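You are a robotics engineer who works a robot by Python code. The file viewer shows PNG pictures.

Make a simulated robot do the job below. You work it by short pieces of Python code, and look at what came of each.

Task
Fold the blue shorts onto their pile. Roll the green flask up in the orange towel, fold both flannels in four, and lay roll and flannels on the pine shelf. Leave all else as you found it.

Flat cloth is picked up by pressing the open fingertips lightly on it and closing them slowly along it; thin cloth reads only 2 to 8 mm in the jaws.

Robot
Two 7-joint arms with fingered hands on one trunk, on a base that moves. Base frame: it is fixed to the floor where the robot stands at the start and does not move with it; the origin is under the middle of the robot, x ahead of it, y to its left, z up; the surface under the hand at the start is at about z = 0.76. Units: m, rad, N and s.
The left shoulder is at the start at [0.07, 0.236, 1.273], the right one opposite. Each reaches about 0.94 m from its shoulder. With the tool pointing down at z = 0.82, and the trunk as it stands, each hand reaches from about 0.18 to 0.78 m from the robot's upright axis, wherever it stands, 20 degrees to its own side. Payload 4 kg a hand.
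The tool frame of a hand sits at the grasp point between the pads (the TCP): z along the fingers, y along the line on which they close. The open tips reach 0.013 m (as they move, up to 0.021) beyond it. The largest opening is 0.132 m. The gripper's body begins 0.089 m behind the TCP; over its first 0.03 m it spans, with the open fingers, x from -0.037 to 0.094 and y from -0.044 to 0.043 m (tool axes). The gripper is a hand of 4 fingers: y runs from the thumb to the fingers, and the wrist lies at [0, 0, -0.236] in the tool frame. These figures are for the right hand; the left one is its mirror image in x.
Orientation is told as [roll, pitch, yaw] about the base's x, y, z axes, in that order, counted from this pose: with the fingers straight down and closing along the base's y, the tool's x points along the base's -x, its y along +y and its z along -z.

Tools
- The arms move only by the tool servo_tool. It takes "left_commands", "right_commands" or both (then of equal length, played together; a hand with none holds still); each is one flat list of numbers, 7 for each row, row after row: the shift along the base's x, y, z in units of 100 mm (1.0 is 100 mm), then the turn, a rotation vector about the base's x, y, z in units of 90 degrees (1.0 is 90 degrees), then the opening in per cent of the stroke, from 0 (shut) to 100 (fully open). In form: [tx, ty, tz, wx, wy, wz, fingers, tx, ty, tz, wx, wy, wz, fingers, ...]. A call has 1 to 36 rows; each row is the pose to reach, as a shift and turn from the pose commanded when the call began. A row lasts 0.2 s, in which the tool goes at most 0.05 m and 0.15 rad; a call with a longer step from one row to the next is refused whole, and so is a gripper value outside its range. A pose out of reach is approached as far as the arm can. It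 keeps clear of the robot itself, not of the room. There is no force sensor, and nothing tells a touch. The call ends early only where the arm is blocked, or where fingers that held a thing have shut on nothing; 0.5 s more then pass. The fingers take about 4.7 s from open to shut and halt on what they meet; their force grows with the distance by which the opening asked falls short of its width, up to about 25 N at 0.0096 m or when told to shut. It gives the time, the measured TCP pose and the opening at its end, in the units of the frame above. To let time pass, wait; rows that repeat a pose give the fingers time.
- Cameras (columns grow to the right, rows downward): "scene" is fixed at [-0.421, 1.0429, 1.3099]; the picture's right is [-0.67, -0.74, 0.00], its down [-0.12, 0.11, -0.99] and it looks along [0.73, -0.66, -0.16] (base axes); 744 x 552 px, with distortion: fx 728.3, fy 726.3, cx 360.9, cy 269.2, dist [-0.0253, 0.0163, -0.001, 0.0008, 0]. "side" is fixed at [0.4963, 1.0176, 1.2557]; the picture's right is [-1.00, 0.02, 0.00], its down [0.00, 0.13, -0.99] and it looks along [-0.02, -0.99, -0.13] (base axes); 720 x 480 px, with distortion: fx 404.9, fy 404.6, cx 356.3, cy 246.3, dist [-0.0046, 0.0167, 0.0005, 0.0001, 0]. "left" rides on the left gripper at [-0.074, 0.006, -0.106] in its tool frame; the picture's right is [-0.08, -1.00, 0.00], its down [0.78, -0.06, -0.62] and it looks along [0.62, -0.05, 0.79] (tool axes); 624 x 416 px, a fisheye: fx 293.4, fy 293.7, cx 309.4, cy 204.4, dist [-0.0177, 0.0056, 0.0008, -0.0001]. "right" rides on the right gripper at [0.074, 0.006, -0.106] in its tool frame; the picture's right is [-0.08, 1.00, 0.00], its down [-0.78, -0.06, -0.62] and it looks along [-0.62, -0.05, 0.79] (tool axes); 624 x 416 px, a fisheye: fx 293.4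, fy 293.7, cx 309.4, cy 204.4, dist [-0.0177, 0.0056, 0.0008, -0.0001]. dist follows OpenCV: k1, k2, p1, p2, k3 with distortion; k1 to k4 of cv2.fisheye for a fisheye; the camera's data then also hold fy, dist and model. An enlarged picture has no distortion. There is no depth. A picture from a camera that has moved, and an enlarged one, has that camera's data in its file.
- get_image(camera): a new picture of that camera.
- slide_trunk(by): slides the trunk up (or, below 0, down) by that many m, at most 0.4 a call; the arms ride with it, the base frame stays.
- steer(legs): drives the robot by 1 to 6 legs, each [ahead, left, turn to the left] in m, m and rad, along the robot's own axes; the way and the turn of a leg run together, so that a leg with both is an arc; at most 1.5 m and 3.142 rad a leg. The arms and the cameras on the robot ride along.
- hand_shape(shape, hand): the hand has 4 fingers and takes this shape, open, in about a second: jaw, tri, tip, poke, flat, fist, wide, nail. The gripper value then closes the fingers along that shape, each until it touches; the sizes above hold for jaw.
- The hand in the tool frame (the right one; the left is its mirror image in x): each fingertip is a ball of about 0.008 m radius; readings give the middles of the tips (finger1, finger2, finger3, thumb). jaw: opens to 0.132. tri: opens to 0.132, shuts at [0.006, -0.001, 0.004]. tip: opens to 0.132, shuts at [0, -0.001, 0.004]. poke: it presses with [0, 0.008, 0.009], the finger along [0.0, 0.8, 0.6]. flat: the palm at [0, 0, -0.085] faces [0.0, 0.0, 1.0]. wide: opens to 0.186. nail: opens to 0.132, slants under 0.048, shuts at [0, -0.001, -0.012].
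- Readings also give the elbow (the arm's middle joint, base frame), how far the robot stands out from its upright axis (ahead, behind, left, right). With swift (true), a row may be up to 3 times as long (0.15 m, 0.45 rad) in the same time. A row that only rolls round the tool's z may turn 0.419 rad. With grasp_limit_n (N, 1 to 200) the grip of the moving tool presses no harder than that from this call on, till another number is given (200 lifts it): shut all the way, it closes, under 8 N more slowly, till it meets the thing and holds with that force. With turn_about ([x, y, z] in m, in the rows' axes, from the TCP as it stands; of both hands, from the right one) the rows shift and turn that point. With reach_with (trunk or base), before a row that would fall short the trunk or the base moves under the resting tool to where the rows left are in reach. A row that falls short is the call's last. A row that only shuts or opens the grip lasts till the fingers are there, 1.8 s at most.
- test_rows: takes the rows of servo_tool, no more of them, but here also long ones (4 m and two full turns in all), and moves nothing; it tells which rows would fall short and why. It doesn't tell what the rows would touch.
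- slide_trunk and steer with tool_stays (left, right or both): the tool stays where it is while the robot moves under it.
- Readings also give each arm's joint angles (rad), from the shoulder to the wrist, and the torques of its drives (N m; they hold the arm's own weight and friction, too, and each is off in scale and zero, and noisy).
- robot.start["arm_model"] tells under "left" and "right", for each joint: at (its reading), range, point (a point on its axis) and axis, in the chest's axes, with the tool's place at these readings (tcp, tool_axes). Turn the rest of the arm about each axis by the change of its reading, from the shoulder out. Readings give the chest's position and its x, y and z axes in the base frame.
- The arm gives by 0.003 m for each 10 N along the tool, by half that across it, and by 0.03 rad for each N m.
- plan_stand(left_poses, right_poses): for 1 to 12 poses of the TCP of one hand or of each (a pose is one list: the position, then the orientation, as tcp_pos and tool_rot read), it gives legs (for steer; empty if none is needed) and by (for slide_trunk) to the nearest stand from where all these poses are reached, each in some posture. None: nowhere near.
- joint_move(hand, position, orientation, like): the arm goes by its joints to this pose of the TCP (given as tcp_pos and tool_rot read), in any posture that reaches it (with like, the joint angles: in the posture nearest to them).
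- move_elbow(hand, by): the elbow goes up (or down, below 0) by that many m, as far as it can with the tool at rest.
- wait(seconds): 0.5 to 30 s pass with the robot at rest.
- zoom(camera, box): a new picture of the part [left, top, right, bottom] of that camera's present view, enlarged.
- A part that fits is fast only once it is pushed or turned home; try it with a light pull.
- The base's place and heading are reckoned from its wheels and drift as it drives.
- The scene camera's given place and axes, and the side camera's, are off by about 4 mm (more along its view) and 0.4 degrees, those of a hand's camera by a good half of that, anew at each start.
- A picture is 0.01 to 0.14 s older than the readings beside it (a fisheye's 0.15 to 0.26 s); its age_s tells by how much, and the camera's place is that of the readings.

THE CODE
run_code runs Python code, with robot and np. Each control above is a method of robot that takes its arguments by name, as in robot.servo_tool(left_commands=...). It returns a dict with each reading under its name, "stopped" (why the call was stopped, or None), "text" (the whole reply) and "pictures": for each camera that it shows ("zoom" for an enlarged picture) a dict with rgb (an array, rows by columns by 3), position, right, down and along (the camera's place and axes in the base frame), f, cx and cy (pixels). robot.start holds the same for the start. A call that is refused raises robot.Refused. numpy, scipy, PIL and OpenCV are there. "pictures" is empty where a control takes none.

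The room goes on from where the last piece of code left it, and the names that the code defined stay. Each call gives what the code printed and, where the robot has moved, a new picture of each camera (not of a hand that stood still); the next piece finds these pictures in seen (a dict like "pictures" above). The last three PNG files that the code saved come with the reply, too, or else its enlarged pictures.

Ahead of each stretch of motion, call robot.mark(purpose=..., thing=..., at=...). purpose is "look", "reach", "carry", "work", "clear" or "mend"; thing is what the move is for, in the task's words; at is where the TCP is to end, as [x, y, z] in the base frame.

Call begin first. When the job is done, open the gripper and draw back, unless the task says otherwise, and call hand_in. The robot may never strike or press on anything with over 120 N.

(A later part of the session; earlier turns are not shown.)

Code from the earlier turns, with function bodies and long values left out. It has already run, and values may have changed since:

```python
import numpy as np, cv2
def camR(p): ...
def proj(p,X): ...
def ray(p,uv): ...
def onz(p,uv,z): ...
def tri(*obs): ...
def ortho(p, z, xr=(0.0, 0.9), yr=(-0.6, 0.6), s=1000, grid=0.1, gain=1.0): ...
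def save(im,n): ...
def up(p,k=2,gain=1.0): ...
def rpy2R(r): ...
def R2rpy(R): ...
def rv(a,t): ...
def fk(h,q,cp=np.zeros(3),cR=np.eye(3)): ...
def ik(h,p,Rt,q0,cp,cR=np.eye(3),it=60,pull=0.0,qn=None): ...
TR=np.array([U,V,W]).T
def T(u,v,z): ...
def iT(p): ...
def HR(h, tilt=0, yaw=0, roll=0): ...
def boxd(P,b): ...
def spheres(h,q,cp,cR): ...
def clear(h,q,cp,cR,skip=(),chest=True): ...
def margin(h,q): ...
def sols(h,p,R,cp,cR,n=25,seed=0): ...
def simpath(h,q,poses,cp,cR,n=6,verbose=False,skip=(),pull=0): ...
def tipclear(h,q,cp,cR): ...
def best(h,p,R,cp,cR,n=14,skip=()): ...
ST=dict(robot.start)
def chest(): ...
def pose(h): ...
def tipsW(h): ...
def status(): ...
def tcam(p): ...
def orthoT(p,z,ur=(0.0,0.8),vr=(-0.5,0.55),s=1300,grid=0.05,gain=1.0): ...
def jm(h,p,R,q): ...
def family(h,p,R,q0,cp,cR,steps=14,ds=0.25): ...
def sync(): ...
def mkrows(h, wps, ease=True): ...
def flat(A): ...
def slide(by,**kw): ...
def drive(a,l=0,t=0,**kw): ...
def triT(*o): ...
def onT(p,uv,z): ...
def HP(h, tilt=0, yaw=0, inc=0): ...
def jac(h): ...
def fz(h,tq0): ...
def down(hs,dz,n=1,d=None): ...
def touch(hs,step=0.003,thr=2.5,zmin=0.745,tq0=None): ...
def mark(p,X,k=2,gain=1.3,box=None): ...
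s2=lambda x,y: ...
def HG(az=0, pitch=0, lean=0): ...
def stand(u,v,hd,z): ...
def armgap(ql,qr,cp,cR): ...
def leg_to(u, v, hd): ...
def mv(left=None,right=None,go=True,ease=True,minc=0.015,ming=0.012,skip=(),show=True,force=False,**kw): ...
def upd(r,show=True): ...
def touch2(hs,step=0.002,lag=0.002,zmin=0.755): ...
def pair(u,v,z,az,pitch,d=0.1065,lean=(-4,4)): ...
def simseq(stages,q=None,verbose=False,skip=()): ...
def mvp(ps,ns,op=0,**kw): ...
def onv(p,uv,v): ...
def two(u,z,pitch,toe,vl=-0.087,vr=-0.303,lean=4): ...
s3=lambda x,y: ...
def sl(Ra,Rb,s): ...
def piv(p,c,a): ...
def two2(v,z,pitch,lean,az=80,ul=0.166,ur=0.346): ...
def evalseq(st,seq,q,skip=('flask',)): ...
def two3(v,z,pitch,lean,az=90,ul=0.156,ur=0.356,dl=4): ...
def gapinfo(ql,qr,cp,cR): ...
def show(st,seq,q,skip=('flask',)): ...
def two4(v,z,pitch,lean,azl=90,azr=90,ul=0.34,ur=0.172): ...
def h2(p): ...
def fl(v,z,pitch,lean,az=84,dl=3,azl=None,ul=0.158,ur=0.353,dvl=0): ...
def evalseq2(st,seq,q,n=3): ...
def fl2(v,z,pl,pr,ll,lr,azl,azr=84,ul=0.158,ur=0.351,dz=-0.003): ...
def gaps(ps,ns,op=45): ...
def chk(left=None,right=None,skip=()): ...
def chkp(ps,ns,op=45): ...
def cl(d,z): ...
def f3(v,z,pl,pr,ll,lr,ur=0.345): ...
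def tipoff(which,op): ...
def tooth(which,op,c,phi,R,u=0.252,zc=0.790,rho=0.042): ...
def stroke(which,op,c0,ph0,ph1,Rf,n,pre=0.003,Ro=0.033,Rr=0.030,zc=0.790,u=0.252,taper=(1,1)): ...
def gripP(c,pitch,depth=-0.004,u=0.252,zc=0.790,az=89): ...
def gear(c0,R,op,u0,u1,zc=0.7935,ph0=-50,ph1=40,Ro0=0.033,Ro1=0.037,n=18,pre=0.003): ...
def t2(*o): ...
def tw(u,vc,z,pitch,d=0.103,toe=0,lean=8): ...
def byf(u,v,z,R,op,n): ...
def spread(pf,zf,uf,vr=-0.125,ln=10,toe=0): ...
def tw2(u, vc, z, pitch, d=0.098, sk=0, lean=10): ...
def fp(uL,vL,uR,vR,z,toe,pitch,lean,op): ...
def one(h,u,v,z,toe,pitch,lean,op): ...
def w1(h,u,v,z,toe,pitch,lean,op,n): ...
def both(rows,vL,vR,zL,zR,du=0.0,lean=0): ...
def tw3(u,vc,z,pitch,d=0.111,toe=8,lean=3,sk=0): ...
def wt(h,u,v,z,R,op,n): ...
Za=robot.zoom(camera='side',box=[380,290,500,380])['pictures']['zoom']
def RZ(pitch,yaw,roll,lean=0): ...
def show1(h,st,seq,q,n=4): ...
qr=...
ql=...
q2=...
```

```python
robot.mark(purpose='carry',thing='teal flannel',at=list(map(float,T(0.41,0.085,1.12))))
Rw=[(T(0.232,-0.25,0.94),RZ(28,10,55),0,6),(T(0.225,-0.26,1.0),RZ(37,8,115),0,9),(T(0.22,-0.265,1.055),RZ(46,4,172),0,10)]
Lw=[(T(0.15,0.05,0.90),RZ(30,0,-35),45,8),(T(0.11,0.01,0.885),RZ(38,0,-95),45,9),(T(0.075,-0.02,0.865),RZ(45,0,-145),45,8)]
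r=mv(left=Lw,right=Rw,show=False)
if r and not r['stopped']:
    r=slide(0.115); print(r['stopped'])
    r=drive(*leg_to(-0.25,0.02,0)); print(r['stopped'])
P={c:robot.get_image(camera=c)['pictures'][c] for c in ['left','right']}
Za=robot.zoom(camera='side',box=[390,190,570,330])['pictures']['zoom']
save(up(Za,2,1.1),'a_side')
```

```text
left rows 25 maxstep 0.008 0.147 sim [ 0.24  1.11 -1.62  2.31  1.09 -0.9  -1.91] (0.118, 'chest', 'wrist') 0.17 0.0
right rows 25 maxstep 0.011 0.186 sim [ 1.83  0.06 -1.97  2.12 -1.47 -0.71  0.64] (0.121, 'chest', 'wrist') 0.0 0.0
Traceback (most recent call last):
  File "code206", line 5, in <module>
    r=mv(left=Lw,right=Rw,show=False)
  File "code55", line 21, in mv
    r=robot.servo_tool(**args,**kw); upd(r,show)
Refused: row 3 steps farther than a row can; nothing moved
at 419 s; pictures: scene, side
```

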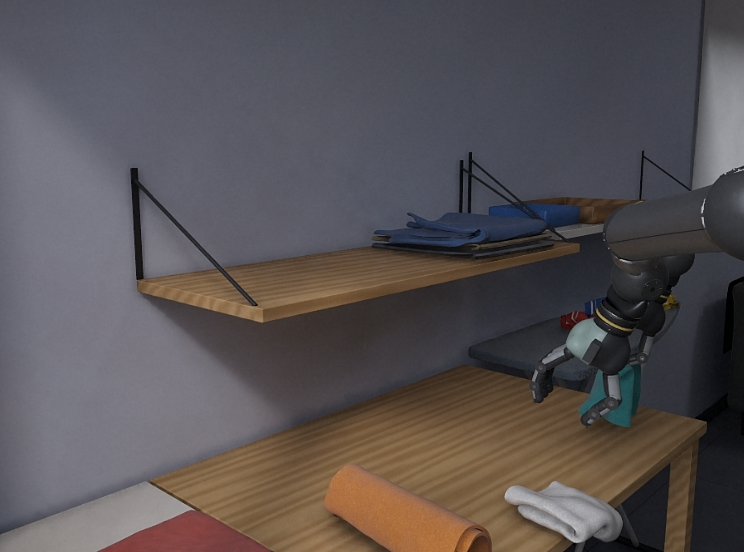

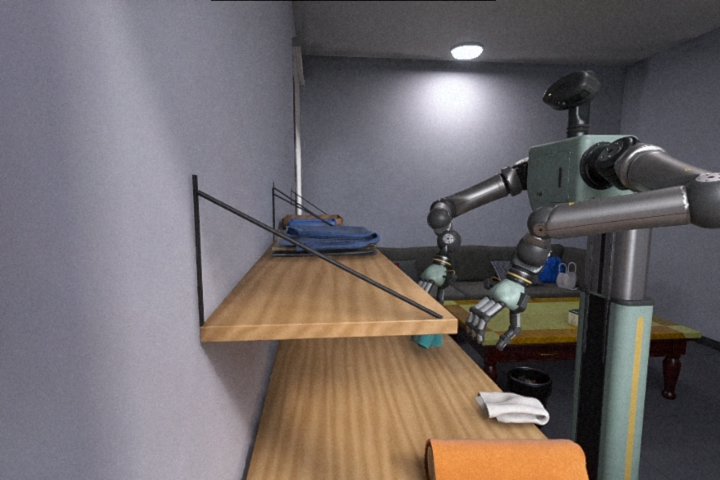

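```python
Rw=[(T(0.232,-0.25,0.94),RZ(28,10,55),0,9),(T(0.225,-0.26,1.0),RZ(37,8,115),0,9),(T(0.22,-0.265,1.055),RZ(46,4,172),0,10)]
Lw=[(T(0.15,0.05,0.90),RZ(30,0,-35),45,9),(T(0.11,0.01,0.885),RZ(38,0,-95),45,9),(T(0.075,-0.02,0.865),RZ(45,0,-145),45,10)]
r=mv(left=Lw,right=Rw,show=False)
if r and not r['stopped']:
    r=slide(0.115); print(r['stopped'])
    r=drive(*leg_to(-0.25,0.02,0)); print(r['stopped'])
P={c:robot.get_image(camera=c)['pictures'][c] for c in ['left','right']}
Za=robot.zoom(camera='side',box=[390,190,570,330])['pictures']['zoom']
save(up(Za,2,1.1),'a_side')
```

```text
left rows 28 maxstep 0.007 0.126 sim [ 0.24  1.11 -1.62  2.31  1.09 -0.9  -1.91] (0.118, 'chest', 'wrist') 0.17 0.0
right rows 28 maxstep 0.007 0.128 sim [ 1.83  0.06 -1.97  2.12 -1.47 -0.71  0.64] (0.121, 'chest', 'wrist') 0.0 0.0
t 426.8 base [-0.2717, -0.2922, 0.078] chest(T) [-0.294 -0.265  1.454]
left T [ 0.0757 -0.0202  0.9793] open 0.0583 q [ 0.26  1.11 -1.64  2.31  1.09 -0.9  -1.9 ] (0.118, 'chest', 'wrist') tq [7.83, 9.74, 1.79, 4.69, 0.56, 0.64, -0.04]
right T [ 0.221  -0.2649  1.1694] open 0.0062 q [ 2.   -0.03 -2.13  2.14 -1.27 -0.64  0.7 ] (0.114, 'chest', 'wrist') tq [14.47, 3.82, 5.69, -1.21, -0.84, -0.87, -0.15]
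None
t 429.6 base [-0.2525, -0.0109, 0.084] chest(T) [-0.252  0.016  1.454]
left T [0.1163 0.2621 0.9794] open 0.0583 q [ 0.26  1.1  -1.64  2.31  1.1  -0.9  -1.92] (0.117, 'chest', 'wrist') tq [6.45, 8.86, 1.9, 4.8, 0.63, 0.56, -0.02]
right T [0.2628 0.0185 1.1699] open 0.0062 q [ 2.   -0.03 -2.12  2.15 -1.27 -0.64  0.7 ] (0.114, 'chest', 'wrist') tq [14.53, 3.85, 5.0, -1.07, -0.79, -1.15, -0.11]
None
at 430 s; pictures: scene, right, left, side, a_side.png
```

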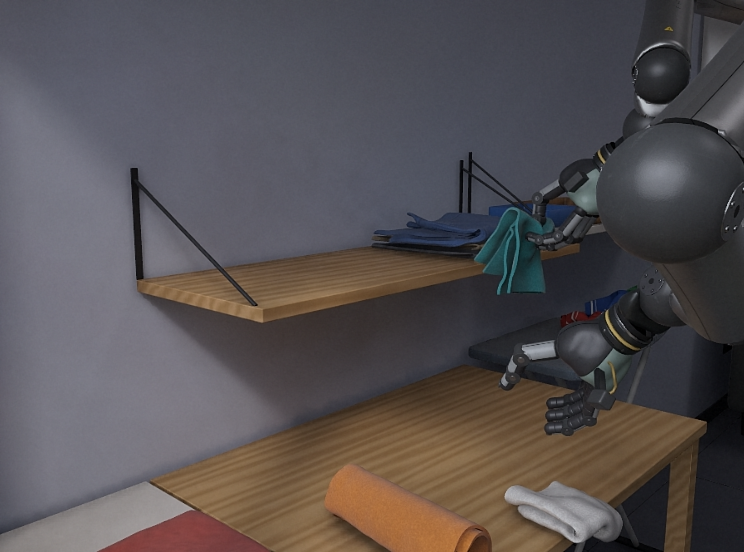

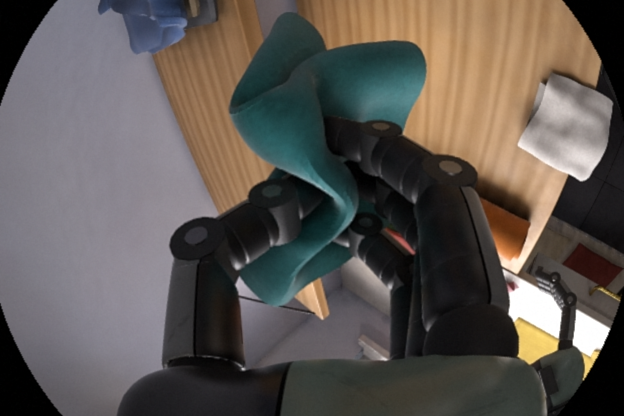

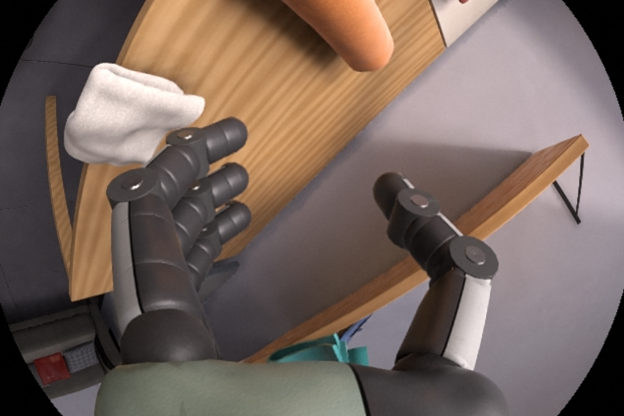

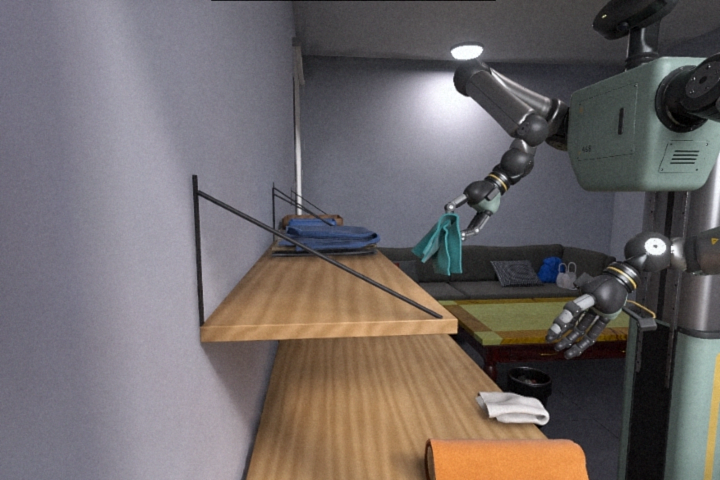

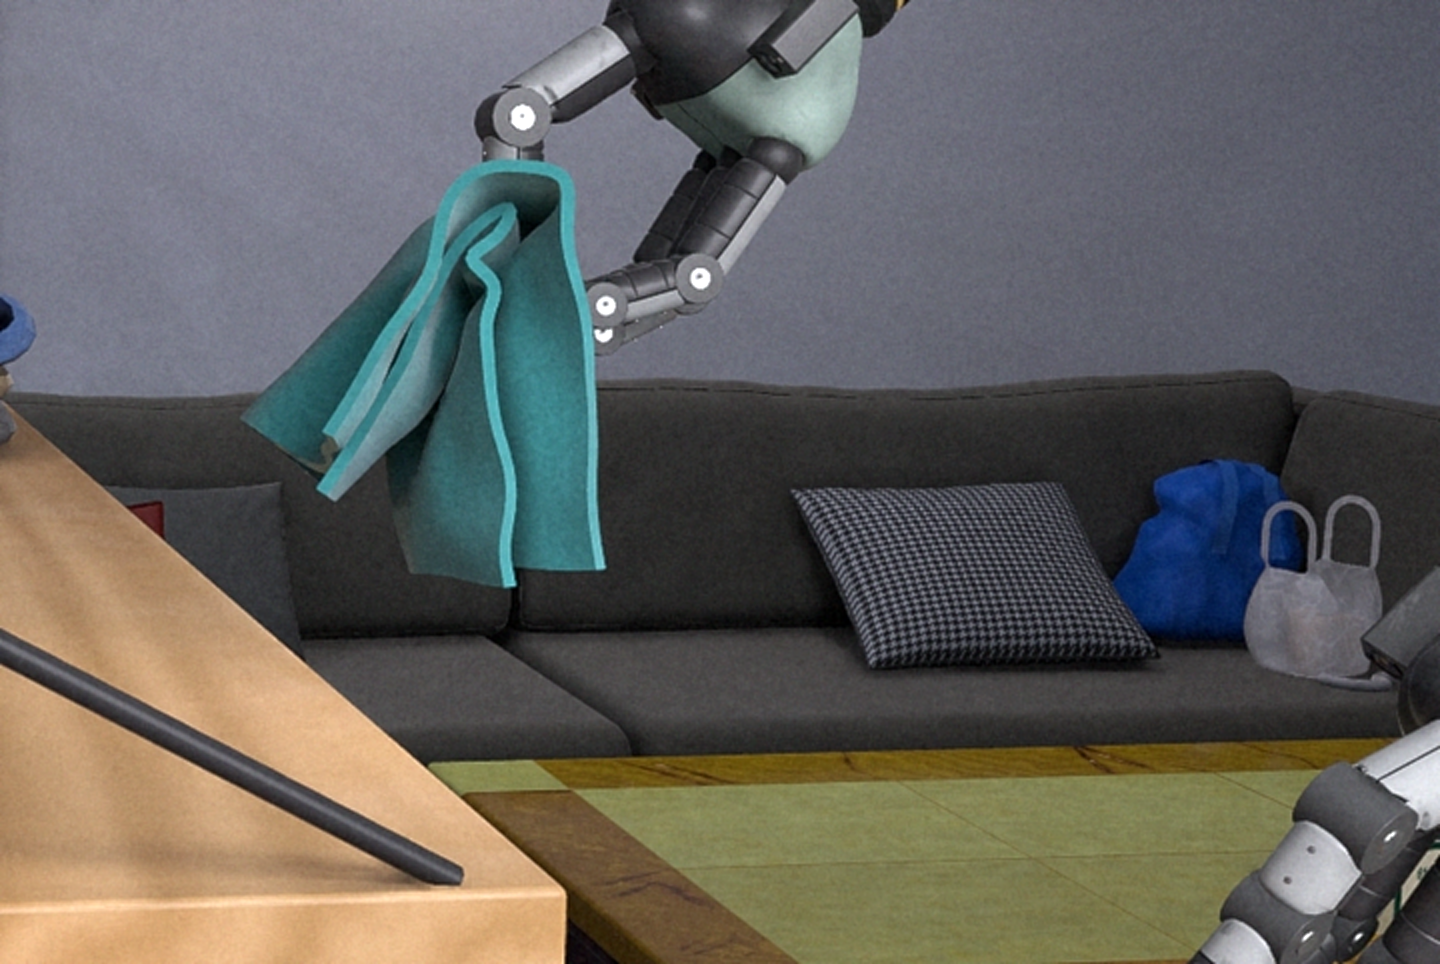

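```python
a=orthoT(P['right'],1.09,(0.3,0.75),(-0.15,0.52),1400,0.05,1.2); save(a,'a_o')
a=orthoT(P['left'],0.772,(0.03,0.42),(0.0,0.5),2000,0.05,1.1); b=orthoT(P['right'],0.772,(0.03,0.42),(0.0,0.3),2000,0.05,1.1); save(np.hstack([np.array(a),np.array(b)]),'a_o2')
print('shelf corner',triT((P['right'],(319,319)),(P['left'],(584,135))),triT((P['right'],(329,313)),(P['left'],(588,143))))
print('rim',onT(P['left'],(84,200),0.754),onT(P['left'],(120,60),0.754),onT(P['right'],(545,215),0.754),onT(P['right'],(590,30),0.754))
print('cloth ends',[onT(Za,h2(p),z) for p,z in [((605,568),1.065)]])
```

```text
shelf corner (array([0.4318, 0.4934, 1.0823]), [0.0082, 0.0082]) (array([0.4119, 0.4764, 1.0778]), [0.0063, 0.0063])
rim [ 0.1058 -0.0325  0.754 ] [0.0971 0.1852 0.754 ] [0.1253 0.2928 0.754 ] [ 0.1349 -0.0394  0.754 ]
cloth ends [array([0.2144, 0.0144, 1.065 ])]
at 430 s; pictures: a_o.png, a_o2.png
```

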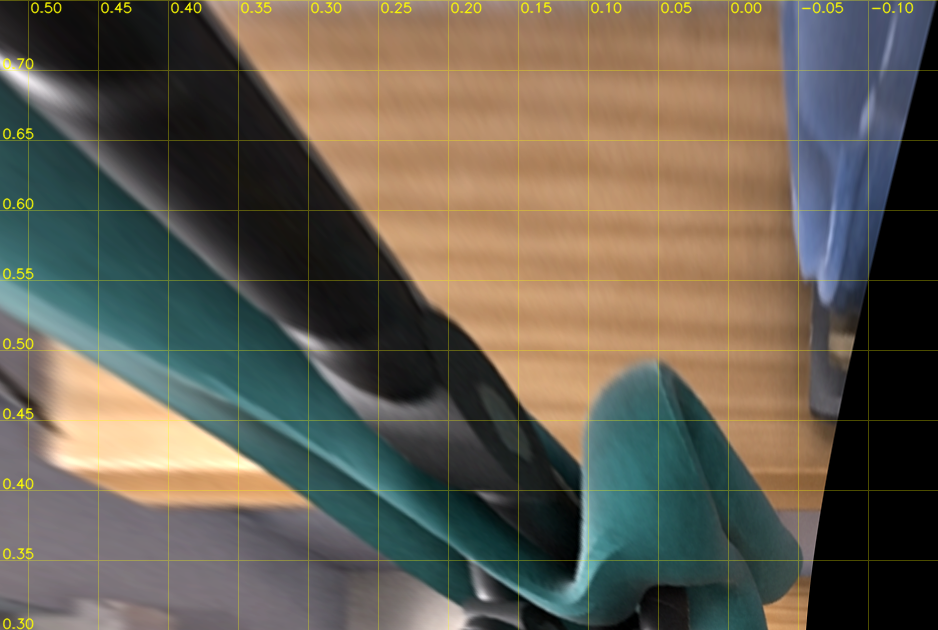

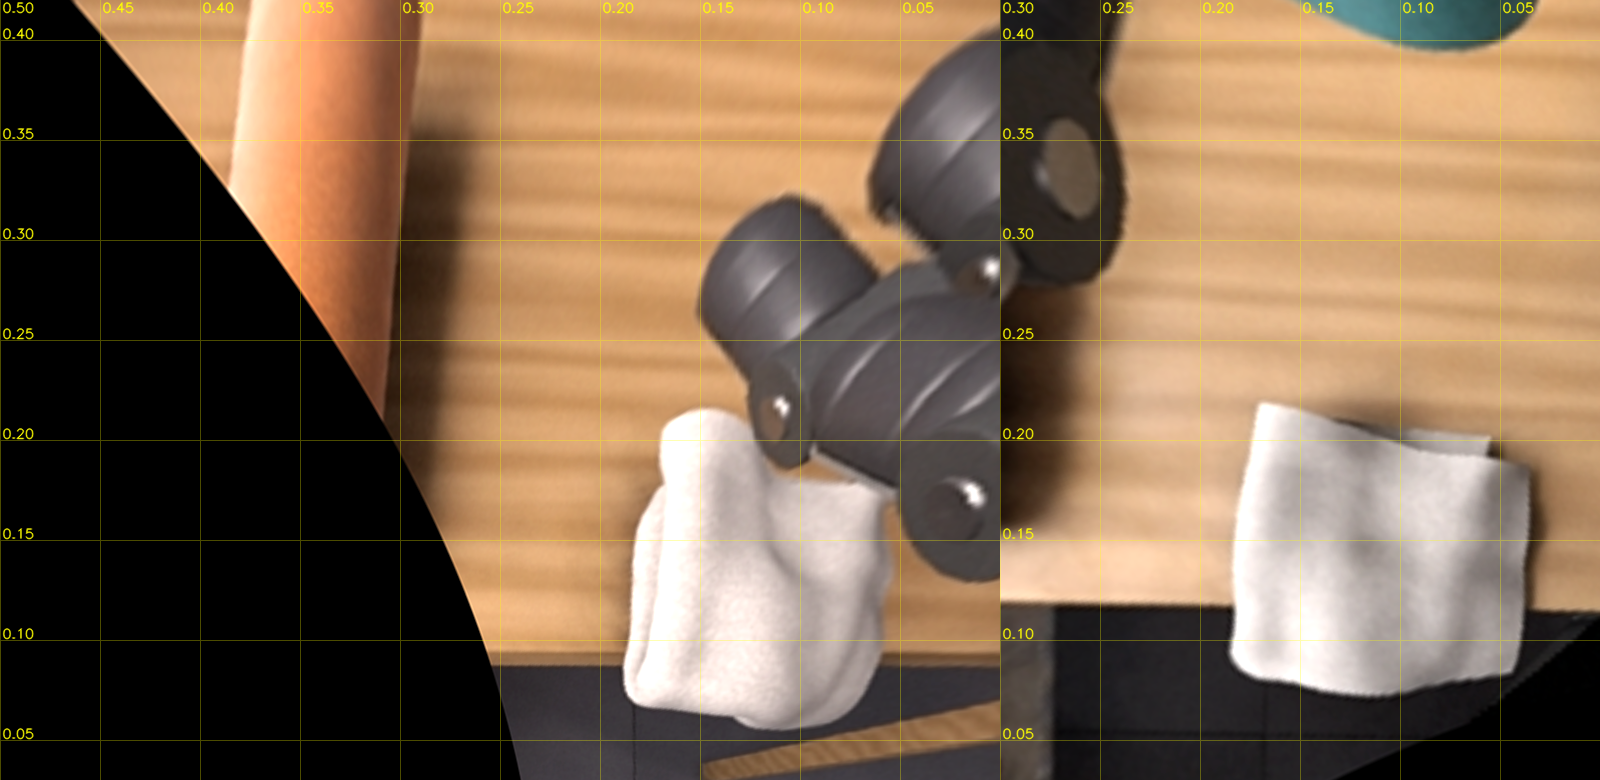

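```python
Rw=[(T(0.33,0.05,1.218),RZ(50,2,177),0,5),(T(0.45,0.078,1.232),RZ(53,0,180),0,5),(T(0.525,0.083,1.215),RZ(55,0,180),0,4),(T(0.506,0.083,1.178),RZ(56,0,180),0,4),(T(0.466,0.083,1.145),RZ(57,0,180),0,4),(T(0.423,0.083,1.127),RZ(58,0,180),0,5)]
Lw=[(T(0.05,0.19,0.89),RZ(50,0,-165),48,9),(T(0.02,0.13,0.80),RZ(55,0,-178),52,10),(T(0.035,0.12,0.772),RZ(55,0,-180),52,6)]
robot.mark(purpose='carry',thing='teal flannel',at=list(map(float,Rw[-1][0])))
r=mv(left=Lw,right=Rw)
P={c:robot.get_image(camera=c)['pictures'][c] for c in ['left','right']}
Za=robot.zoom(camera='side',box=[310,220,430,310])['pictures']['zoom']
Zb=robot.zoom(camera='scene',box=[300,190,480,310])['pictures']['zoom']
save(up(Za,2,1.1),'a_side'); save(up(Zb,2,1.3),'a_scene'); save(up(P['left'],2,1.1),'a_left')
```

```text
left rows 27 maxstep 0.020 0.055 sim [ 0.01  0.37 -1.75  1.28  1.32 -0.53 -2.36] (0.119, 'chest', 'wrist') 0.04 0.0
right rows 27 maxstep 0.027 0.025 sim [ 1.76 -0.2  -2.27  1.46 -0.99 -0.75  0.15] (0.061, 'shelf', 'palm') 0.2 0.0
t 436.0 base [-0.2525, -0.0111, 0.082] chest(T) [-0.253  0.013  1.454]
left T [0.0343 0.1186 0.7727] open 0.0672 q [-0.15  0.37 -1.47  1.32  1.19 -0.34 -2.48] (0.142, 'table', 'palm') tq [-0.03, -0.05, -0.61, 3.79, 0.83, 0.74, 0.01]
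right T [0.4226 0.082  1.1282] open 0.0059 q [ 1.7  -0.13 -2.16  1.46 -1.03 -0.83  0.06] (0.069, 'shelf', 'palm') tq [15.85, 1.54, 5.45, -1.07, -0.13, -0.11, -0.13]
at 436 s; pictures: scene, right, left, side, a_side.png, a_scene.png, a_left.png
```

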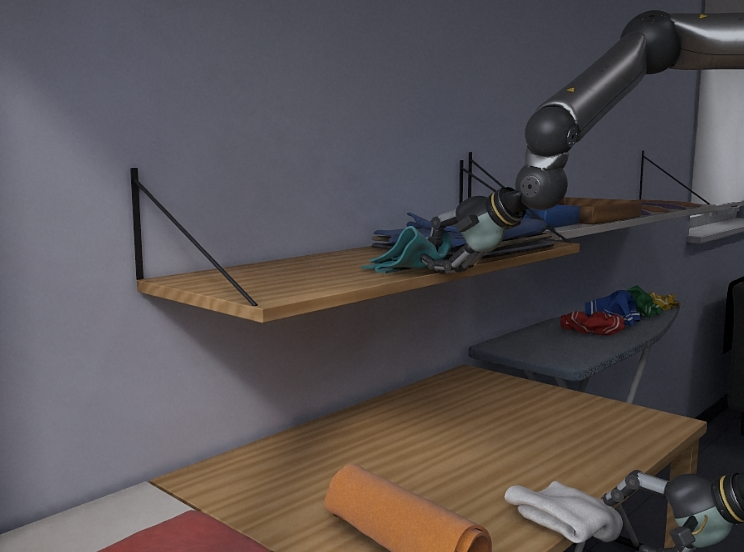

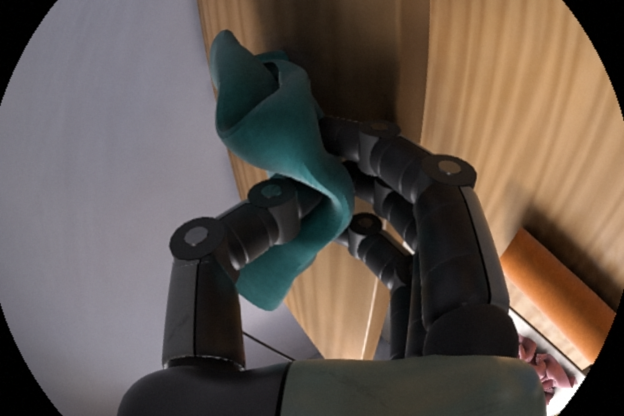

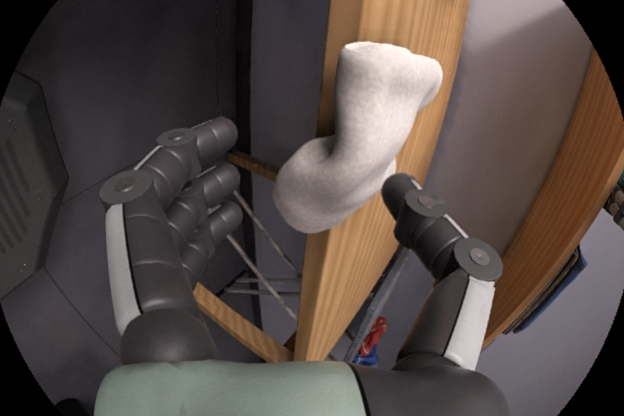

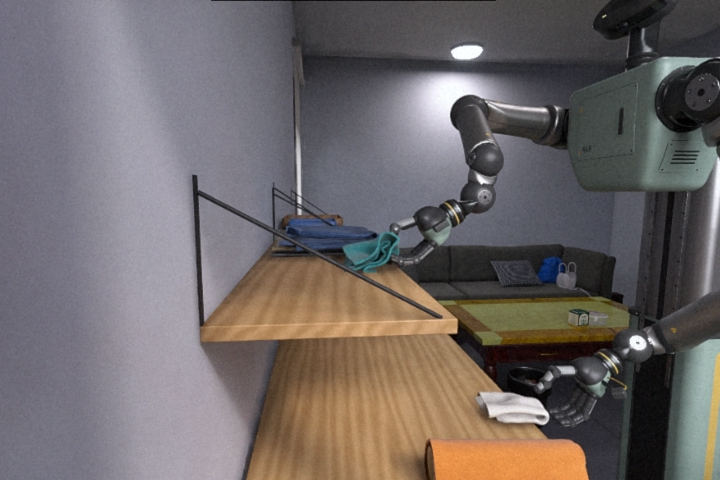

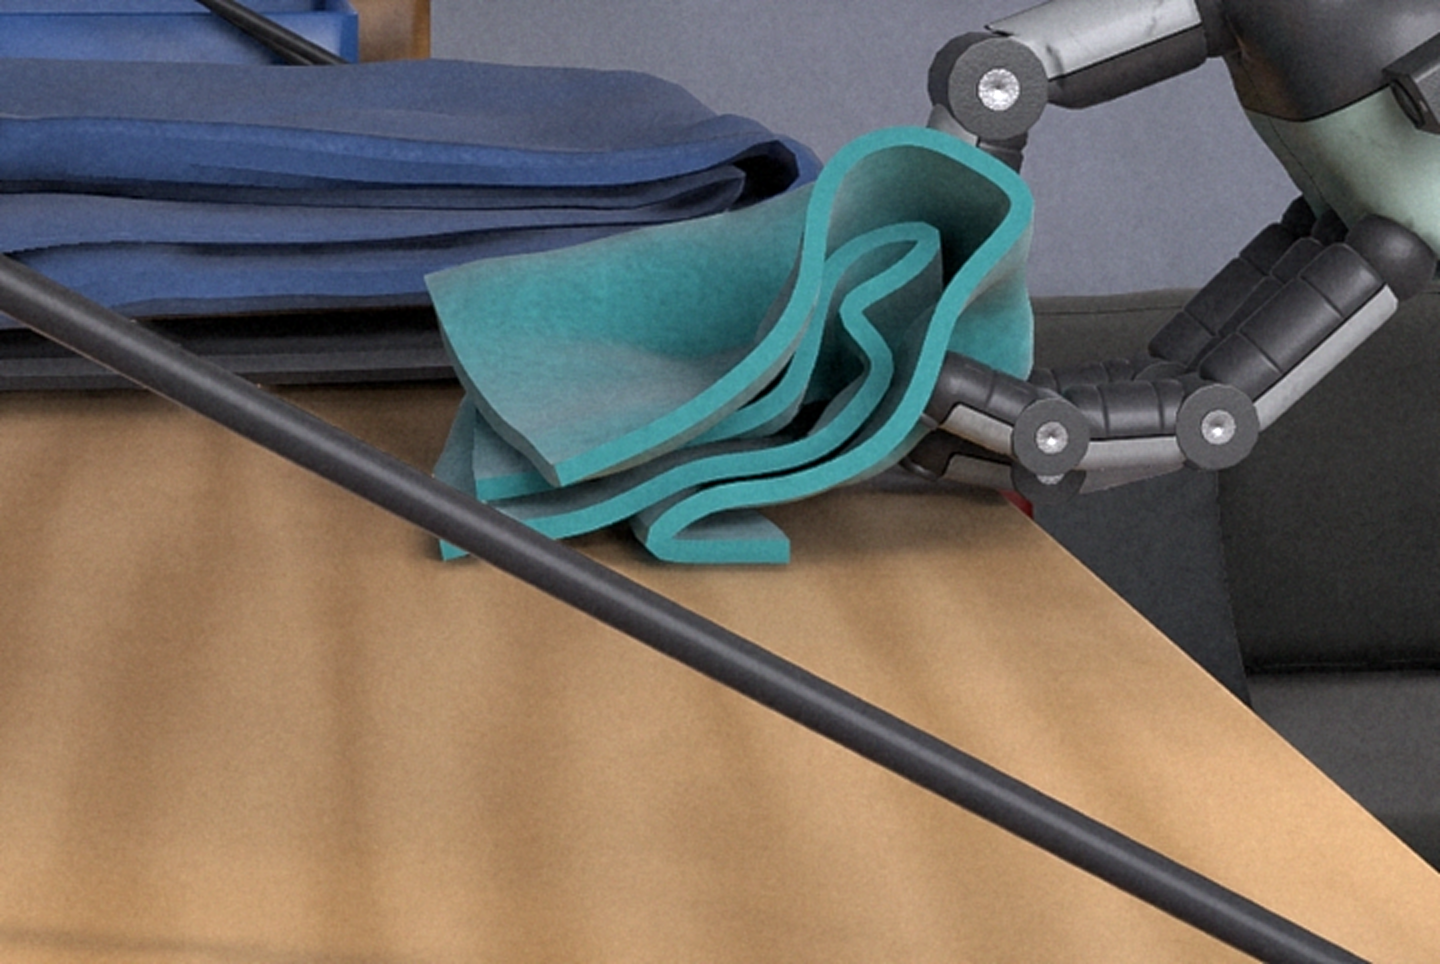

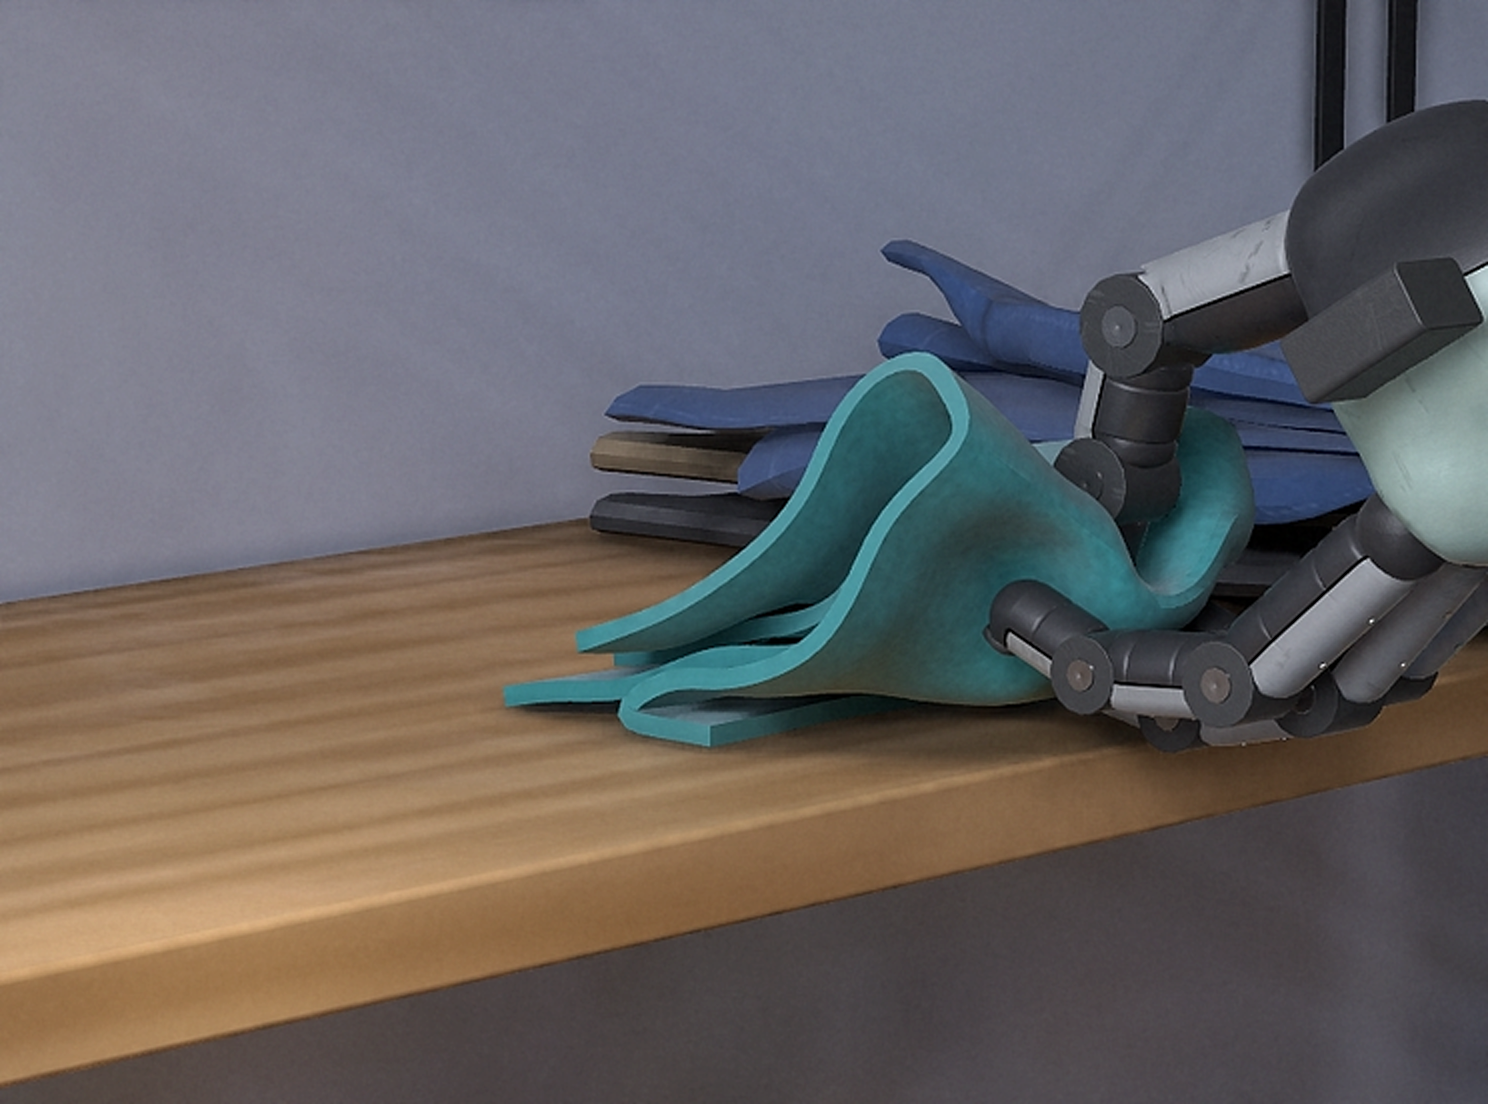

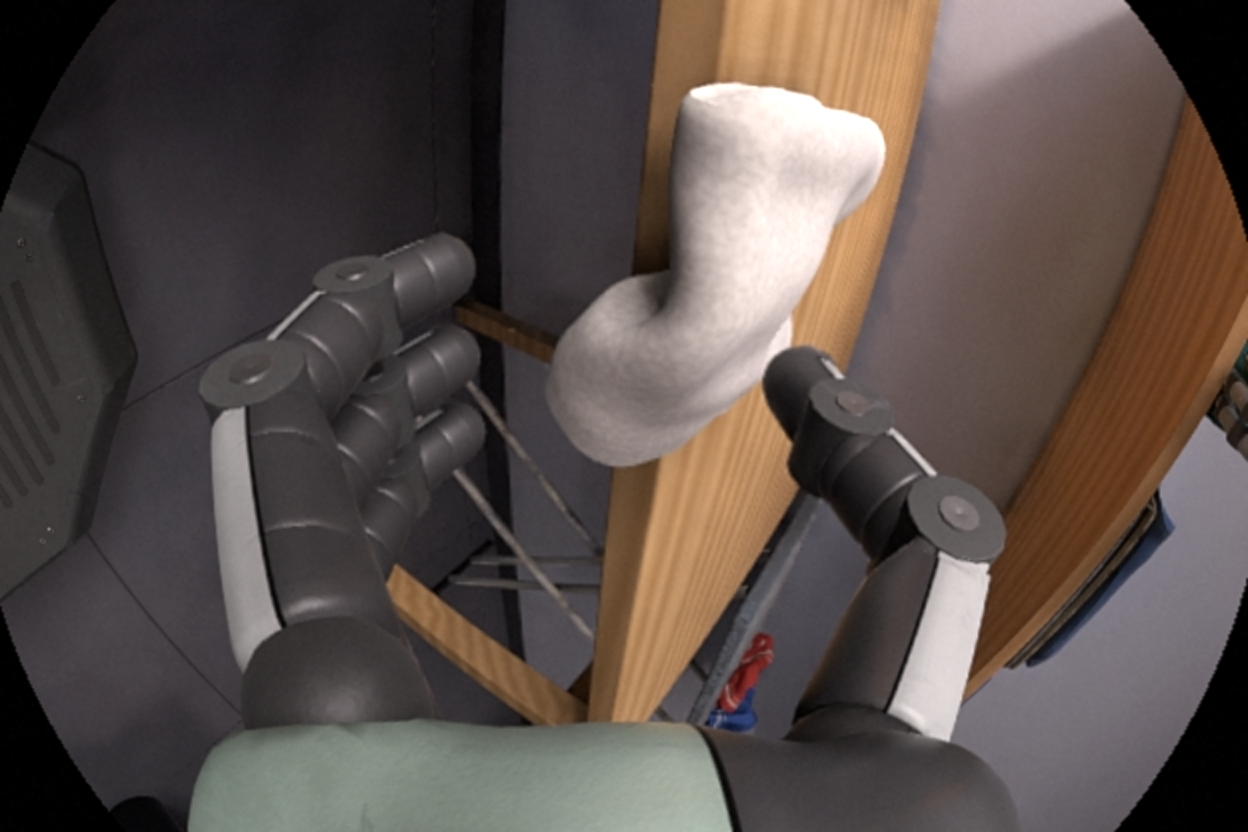

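```python
print([onT(P['left'],h2(p),0.754) for p in [(722,50),(660,460),(640,715)]],[onT(P['left'],h2(p),0.724) for p in [(655,50),(607,560)]])
Rw=[(T(0.445,0.083,1.18),RZ(62,0,180),0,4),(T(0.51,0.083,1.222),RZ(68,0,180),0,4),(T(0.585,0.083,1.218),RZ(72,0,180),0,5)]
RL=RZ(55,0,-180)
Lw=[(T(0.065,0.125,0.766),RL,52,4),(T(0.094,0.127,0.765),RL,48,4),(T(0.096,0.127,0.766),RL,30,5)]
robot.mark(purpose='mend',thing='teal flannel',at=list(map(float,T(0.423,0.083,1.127))))
r=mv(left=Lw,right=Rw)
P={c:robot.get_image(camera=c)['pictures'][c] for c in ['left','right']}
Za=robot.zoom(camera='side',box=[270,180,420,295])['pictures']['zoom']
Zb=robot.zoom(camera='scene',box=[540,460,680,552])['pictures']['zoom']
save(up(Za,2,1.1),'a_side'); save(up(Zb,2,1.3),'a_scene'); save(up(P['left'],2,1.1),'a_left')
```

```text
[array([0.1003, 0.1873, 0.754 ]), array([0.0998, 0.0354, 0.754 ]), array([ 0.1593, -0.3491,  0.754 ])] [array([0.1141, 0.1836, 0.724 ]), array([ 0.1173, -0.0732,  0.724 ])]
left rows 13 maxstep 0.010 0.000 sim [-0.06  0.38 -1.42  1.3   1.07 -0.39 -2.43] (0.085, 'table', 'palm') 0.29 0.0
right rows 13 maxstep 0.022 0.029 sim [ 1.71 -0.23 -2.34  0.94 -0.62 -0.67 -0.29] (0.069, 'shelf', 'palm') 0.17 0.0
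t 439.1 base [-0.2525, -0.0111, 0.082] chest(T) [-0.252  0.013  1.454]
left T [0.0953 0.1256 0.766 ] open 0.0405 q [-0.06  0.38 -1.41  1.3   1.08 -0.38 -2.44] (0.087, 'table', 'palm') tq [3.55, -0.64, 0.15, 3.78, 0.89, 0.74, 0.0]
right T [0.585  0.082  1.2169] open 0.0054 q [ 1.65 -0.14 -2.16  0.99 -0.58 -0.78 -0.5 ] (0.107, 'shelf', 'palm') tq [20.92, 1.62, 5.37, -2.95, 1.02, -1.58, -0.07]
at 439 s; pictures: scene, right, left, side, a_side.png, a_scene.png, a_left.png
```

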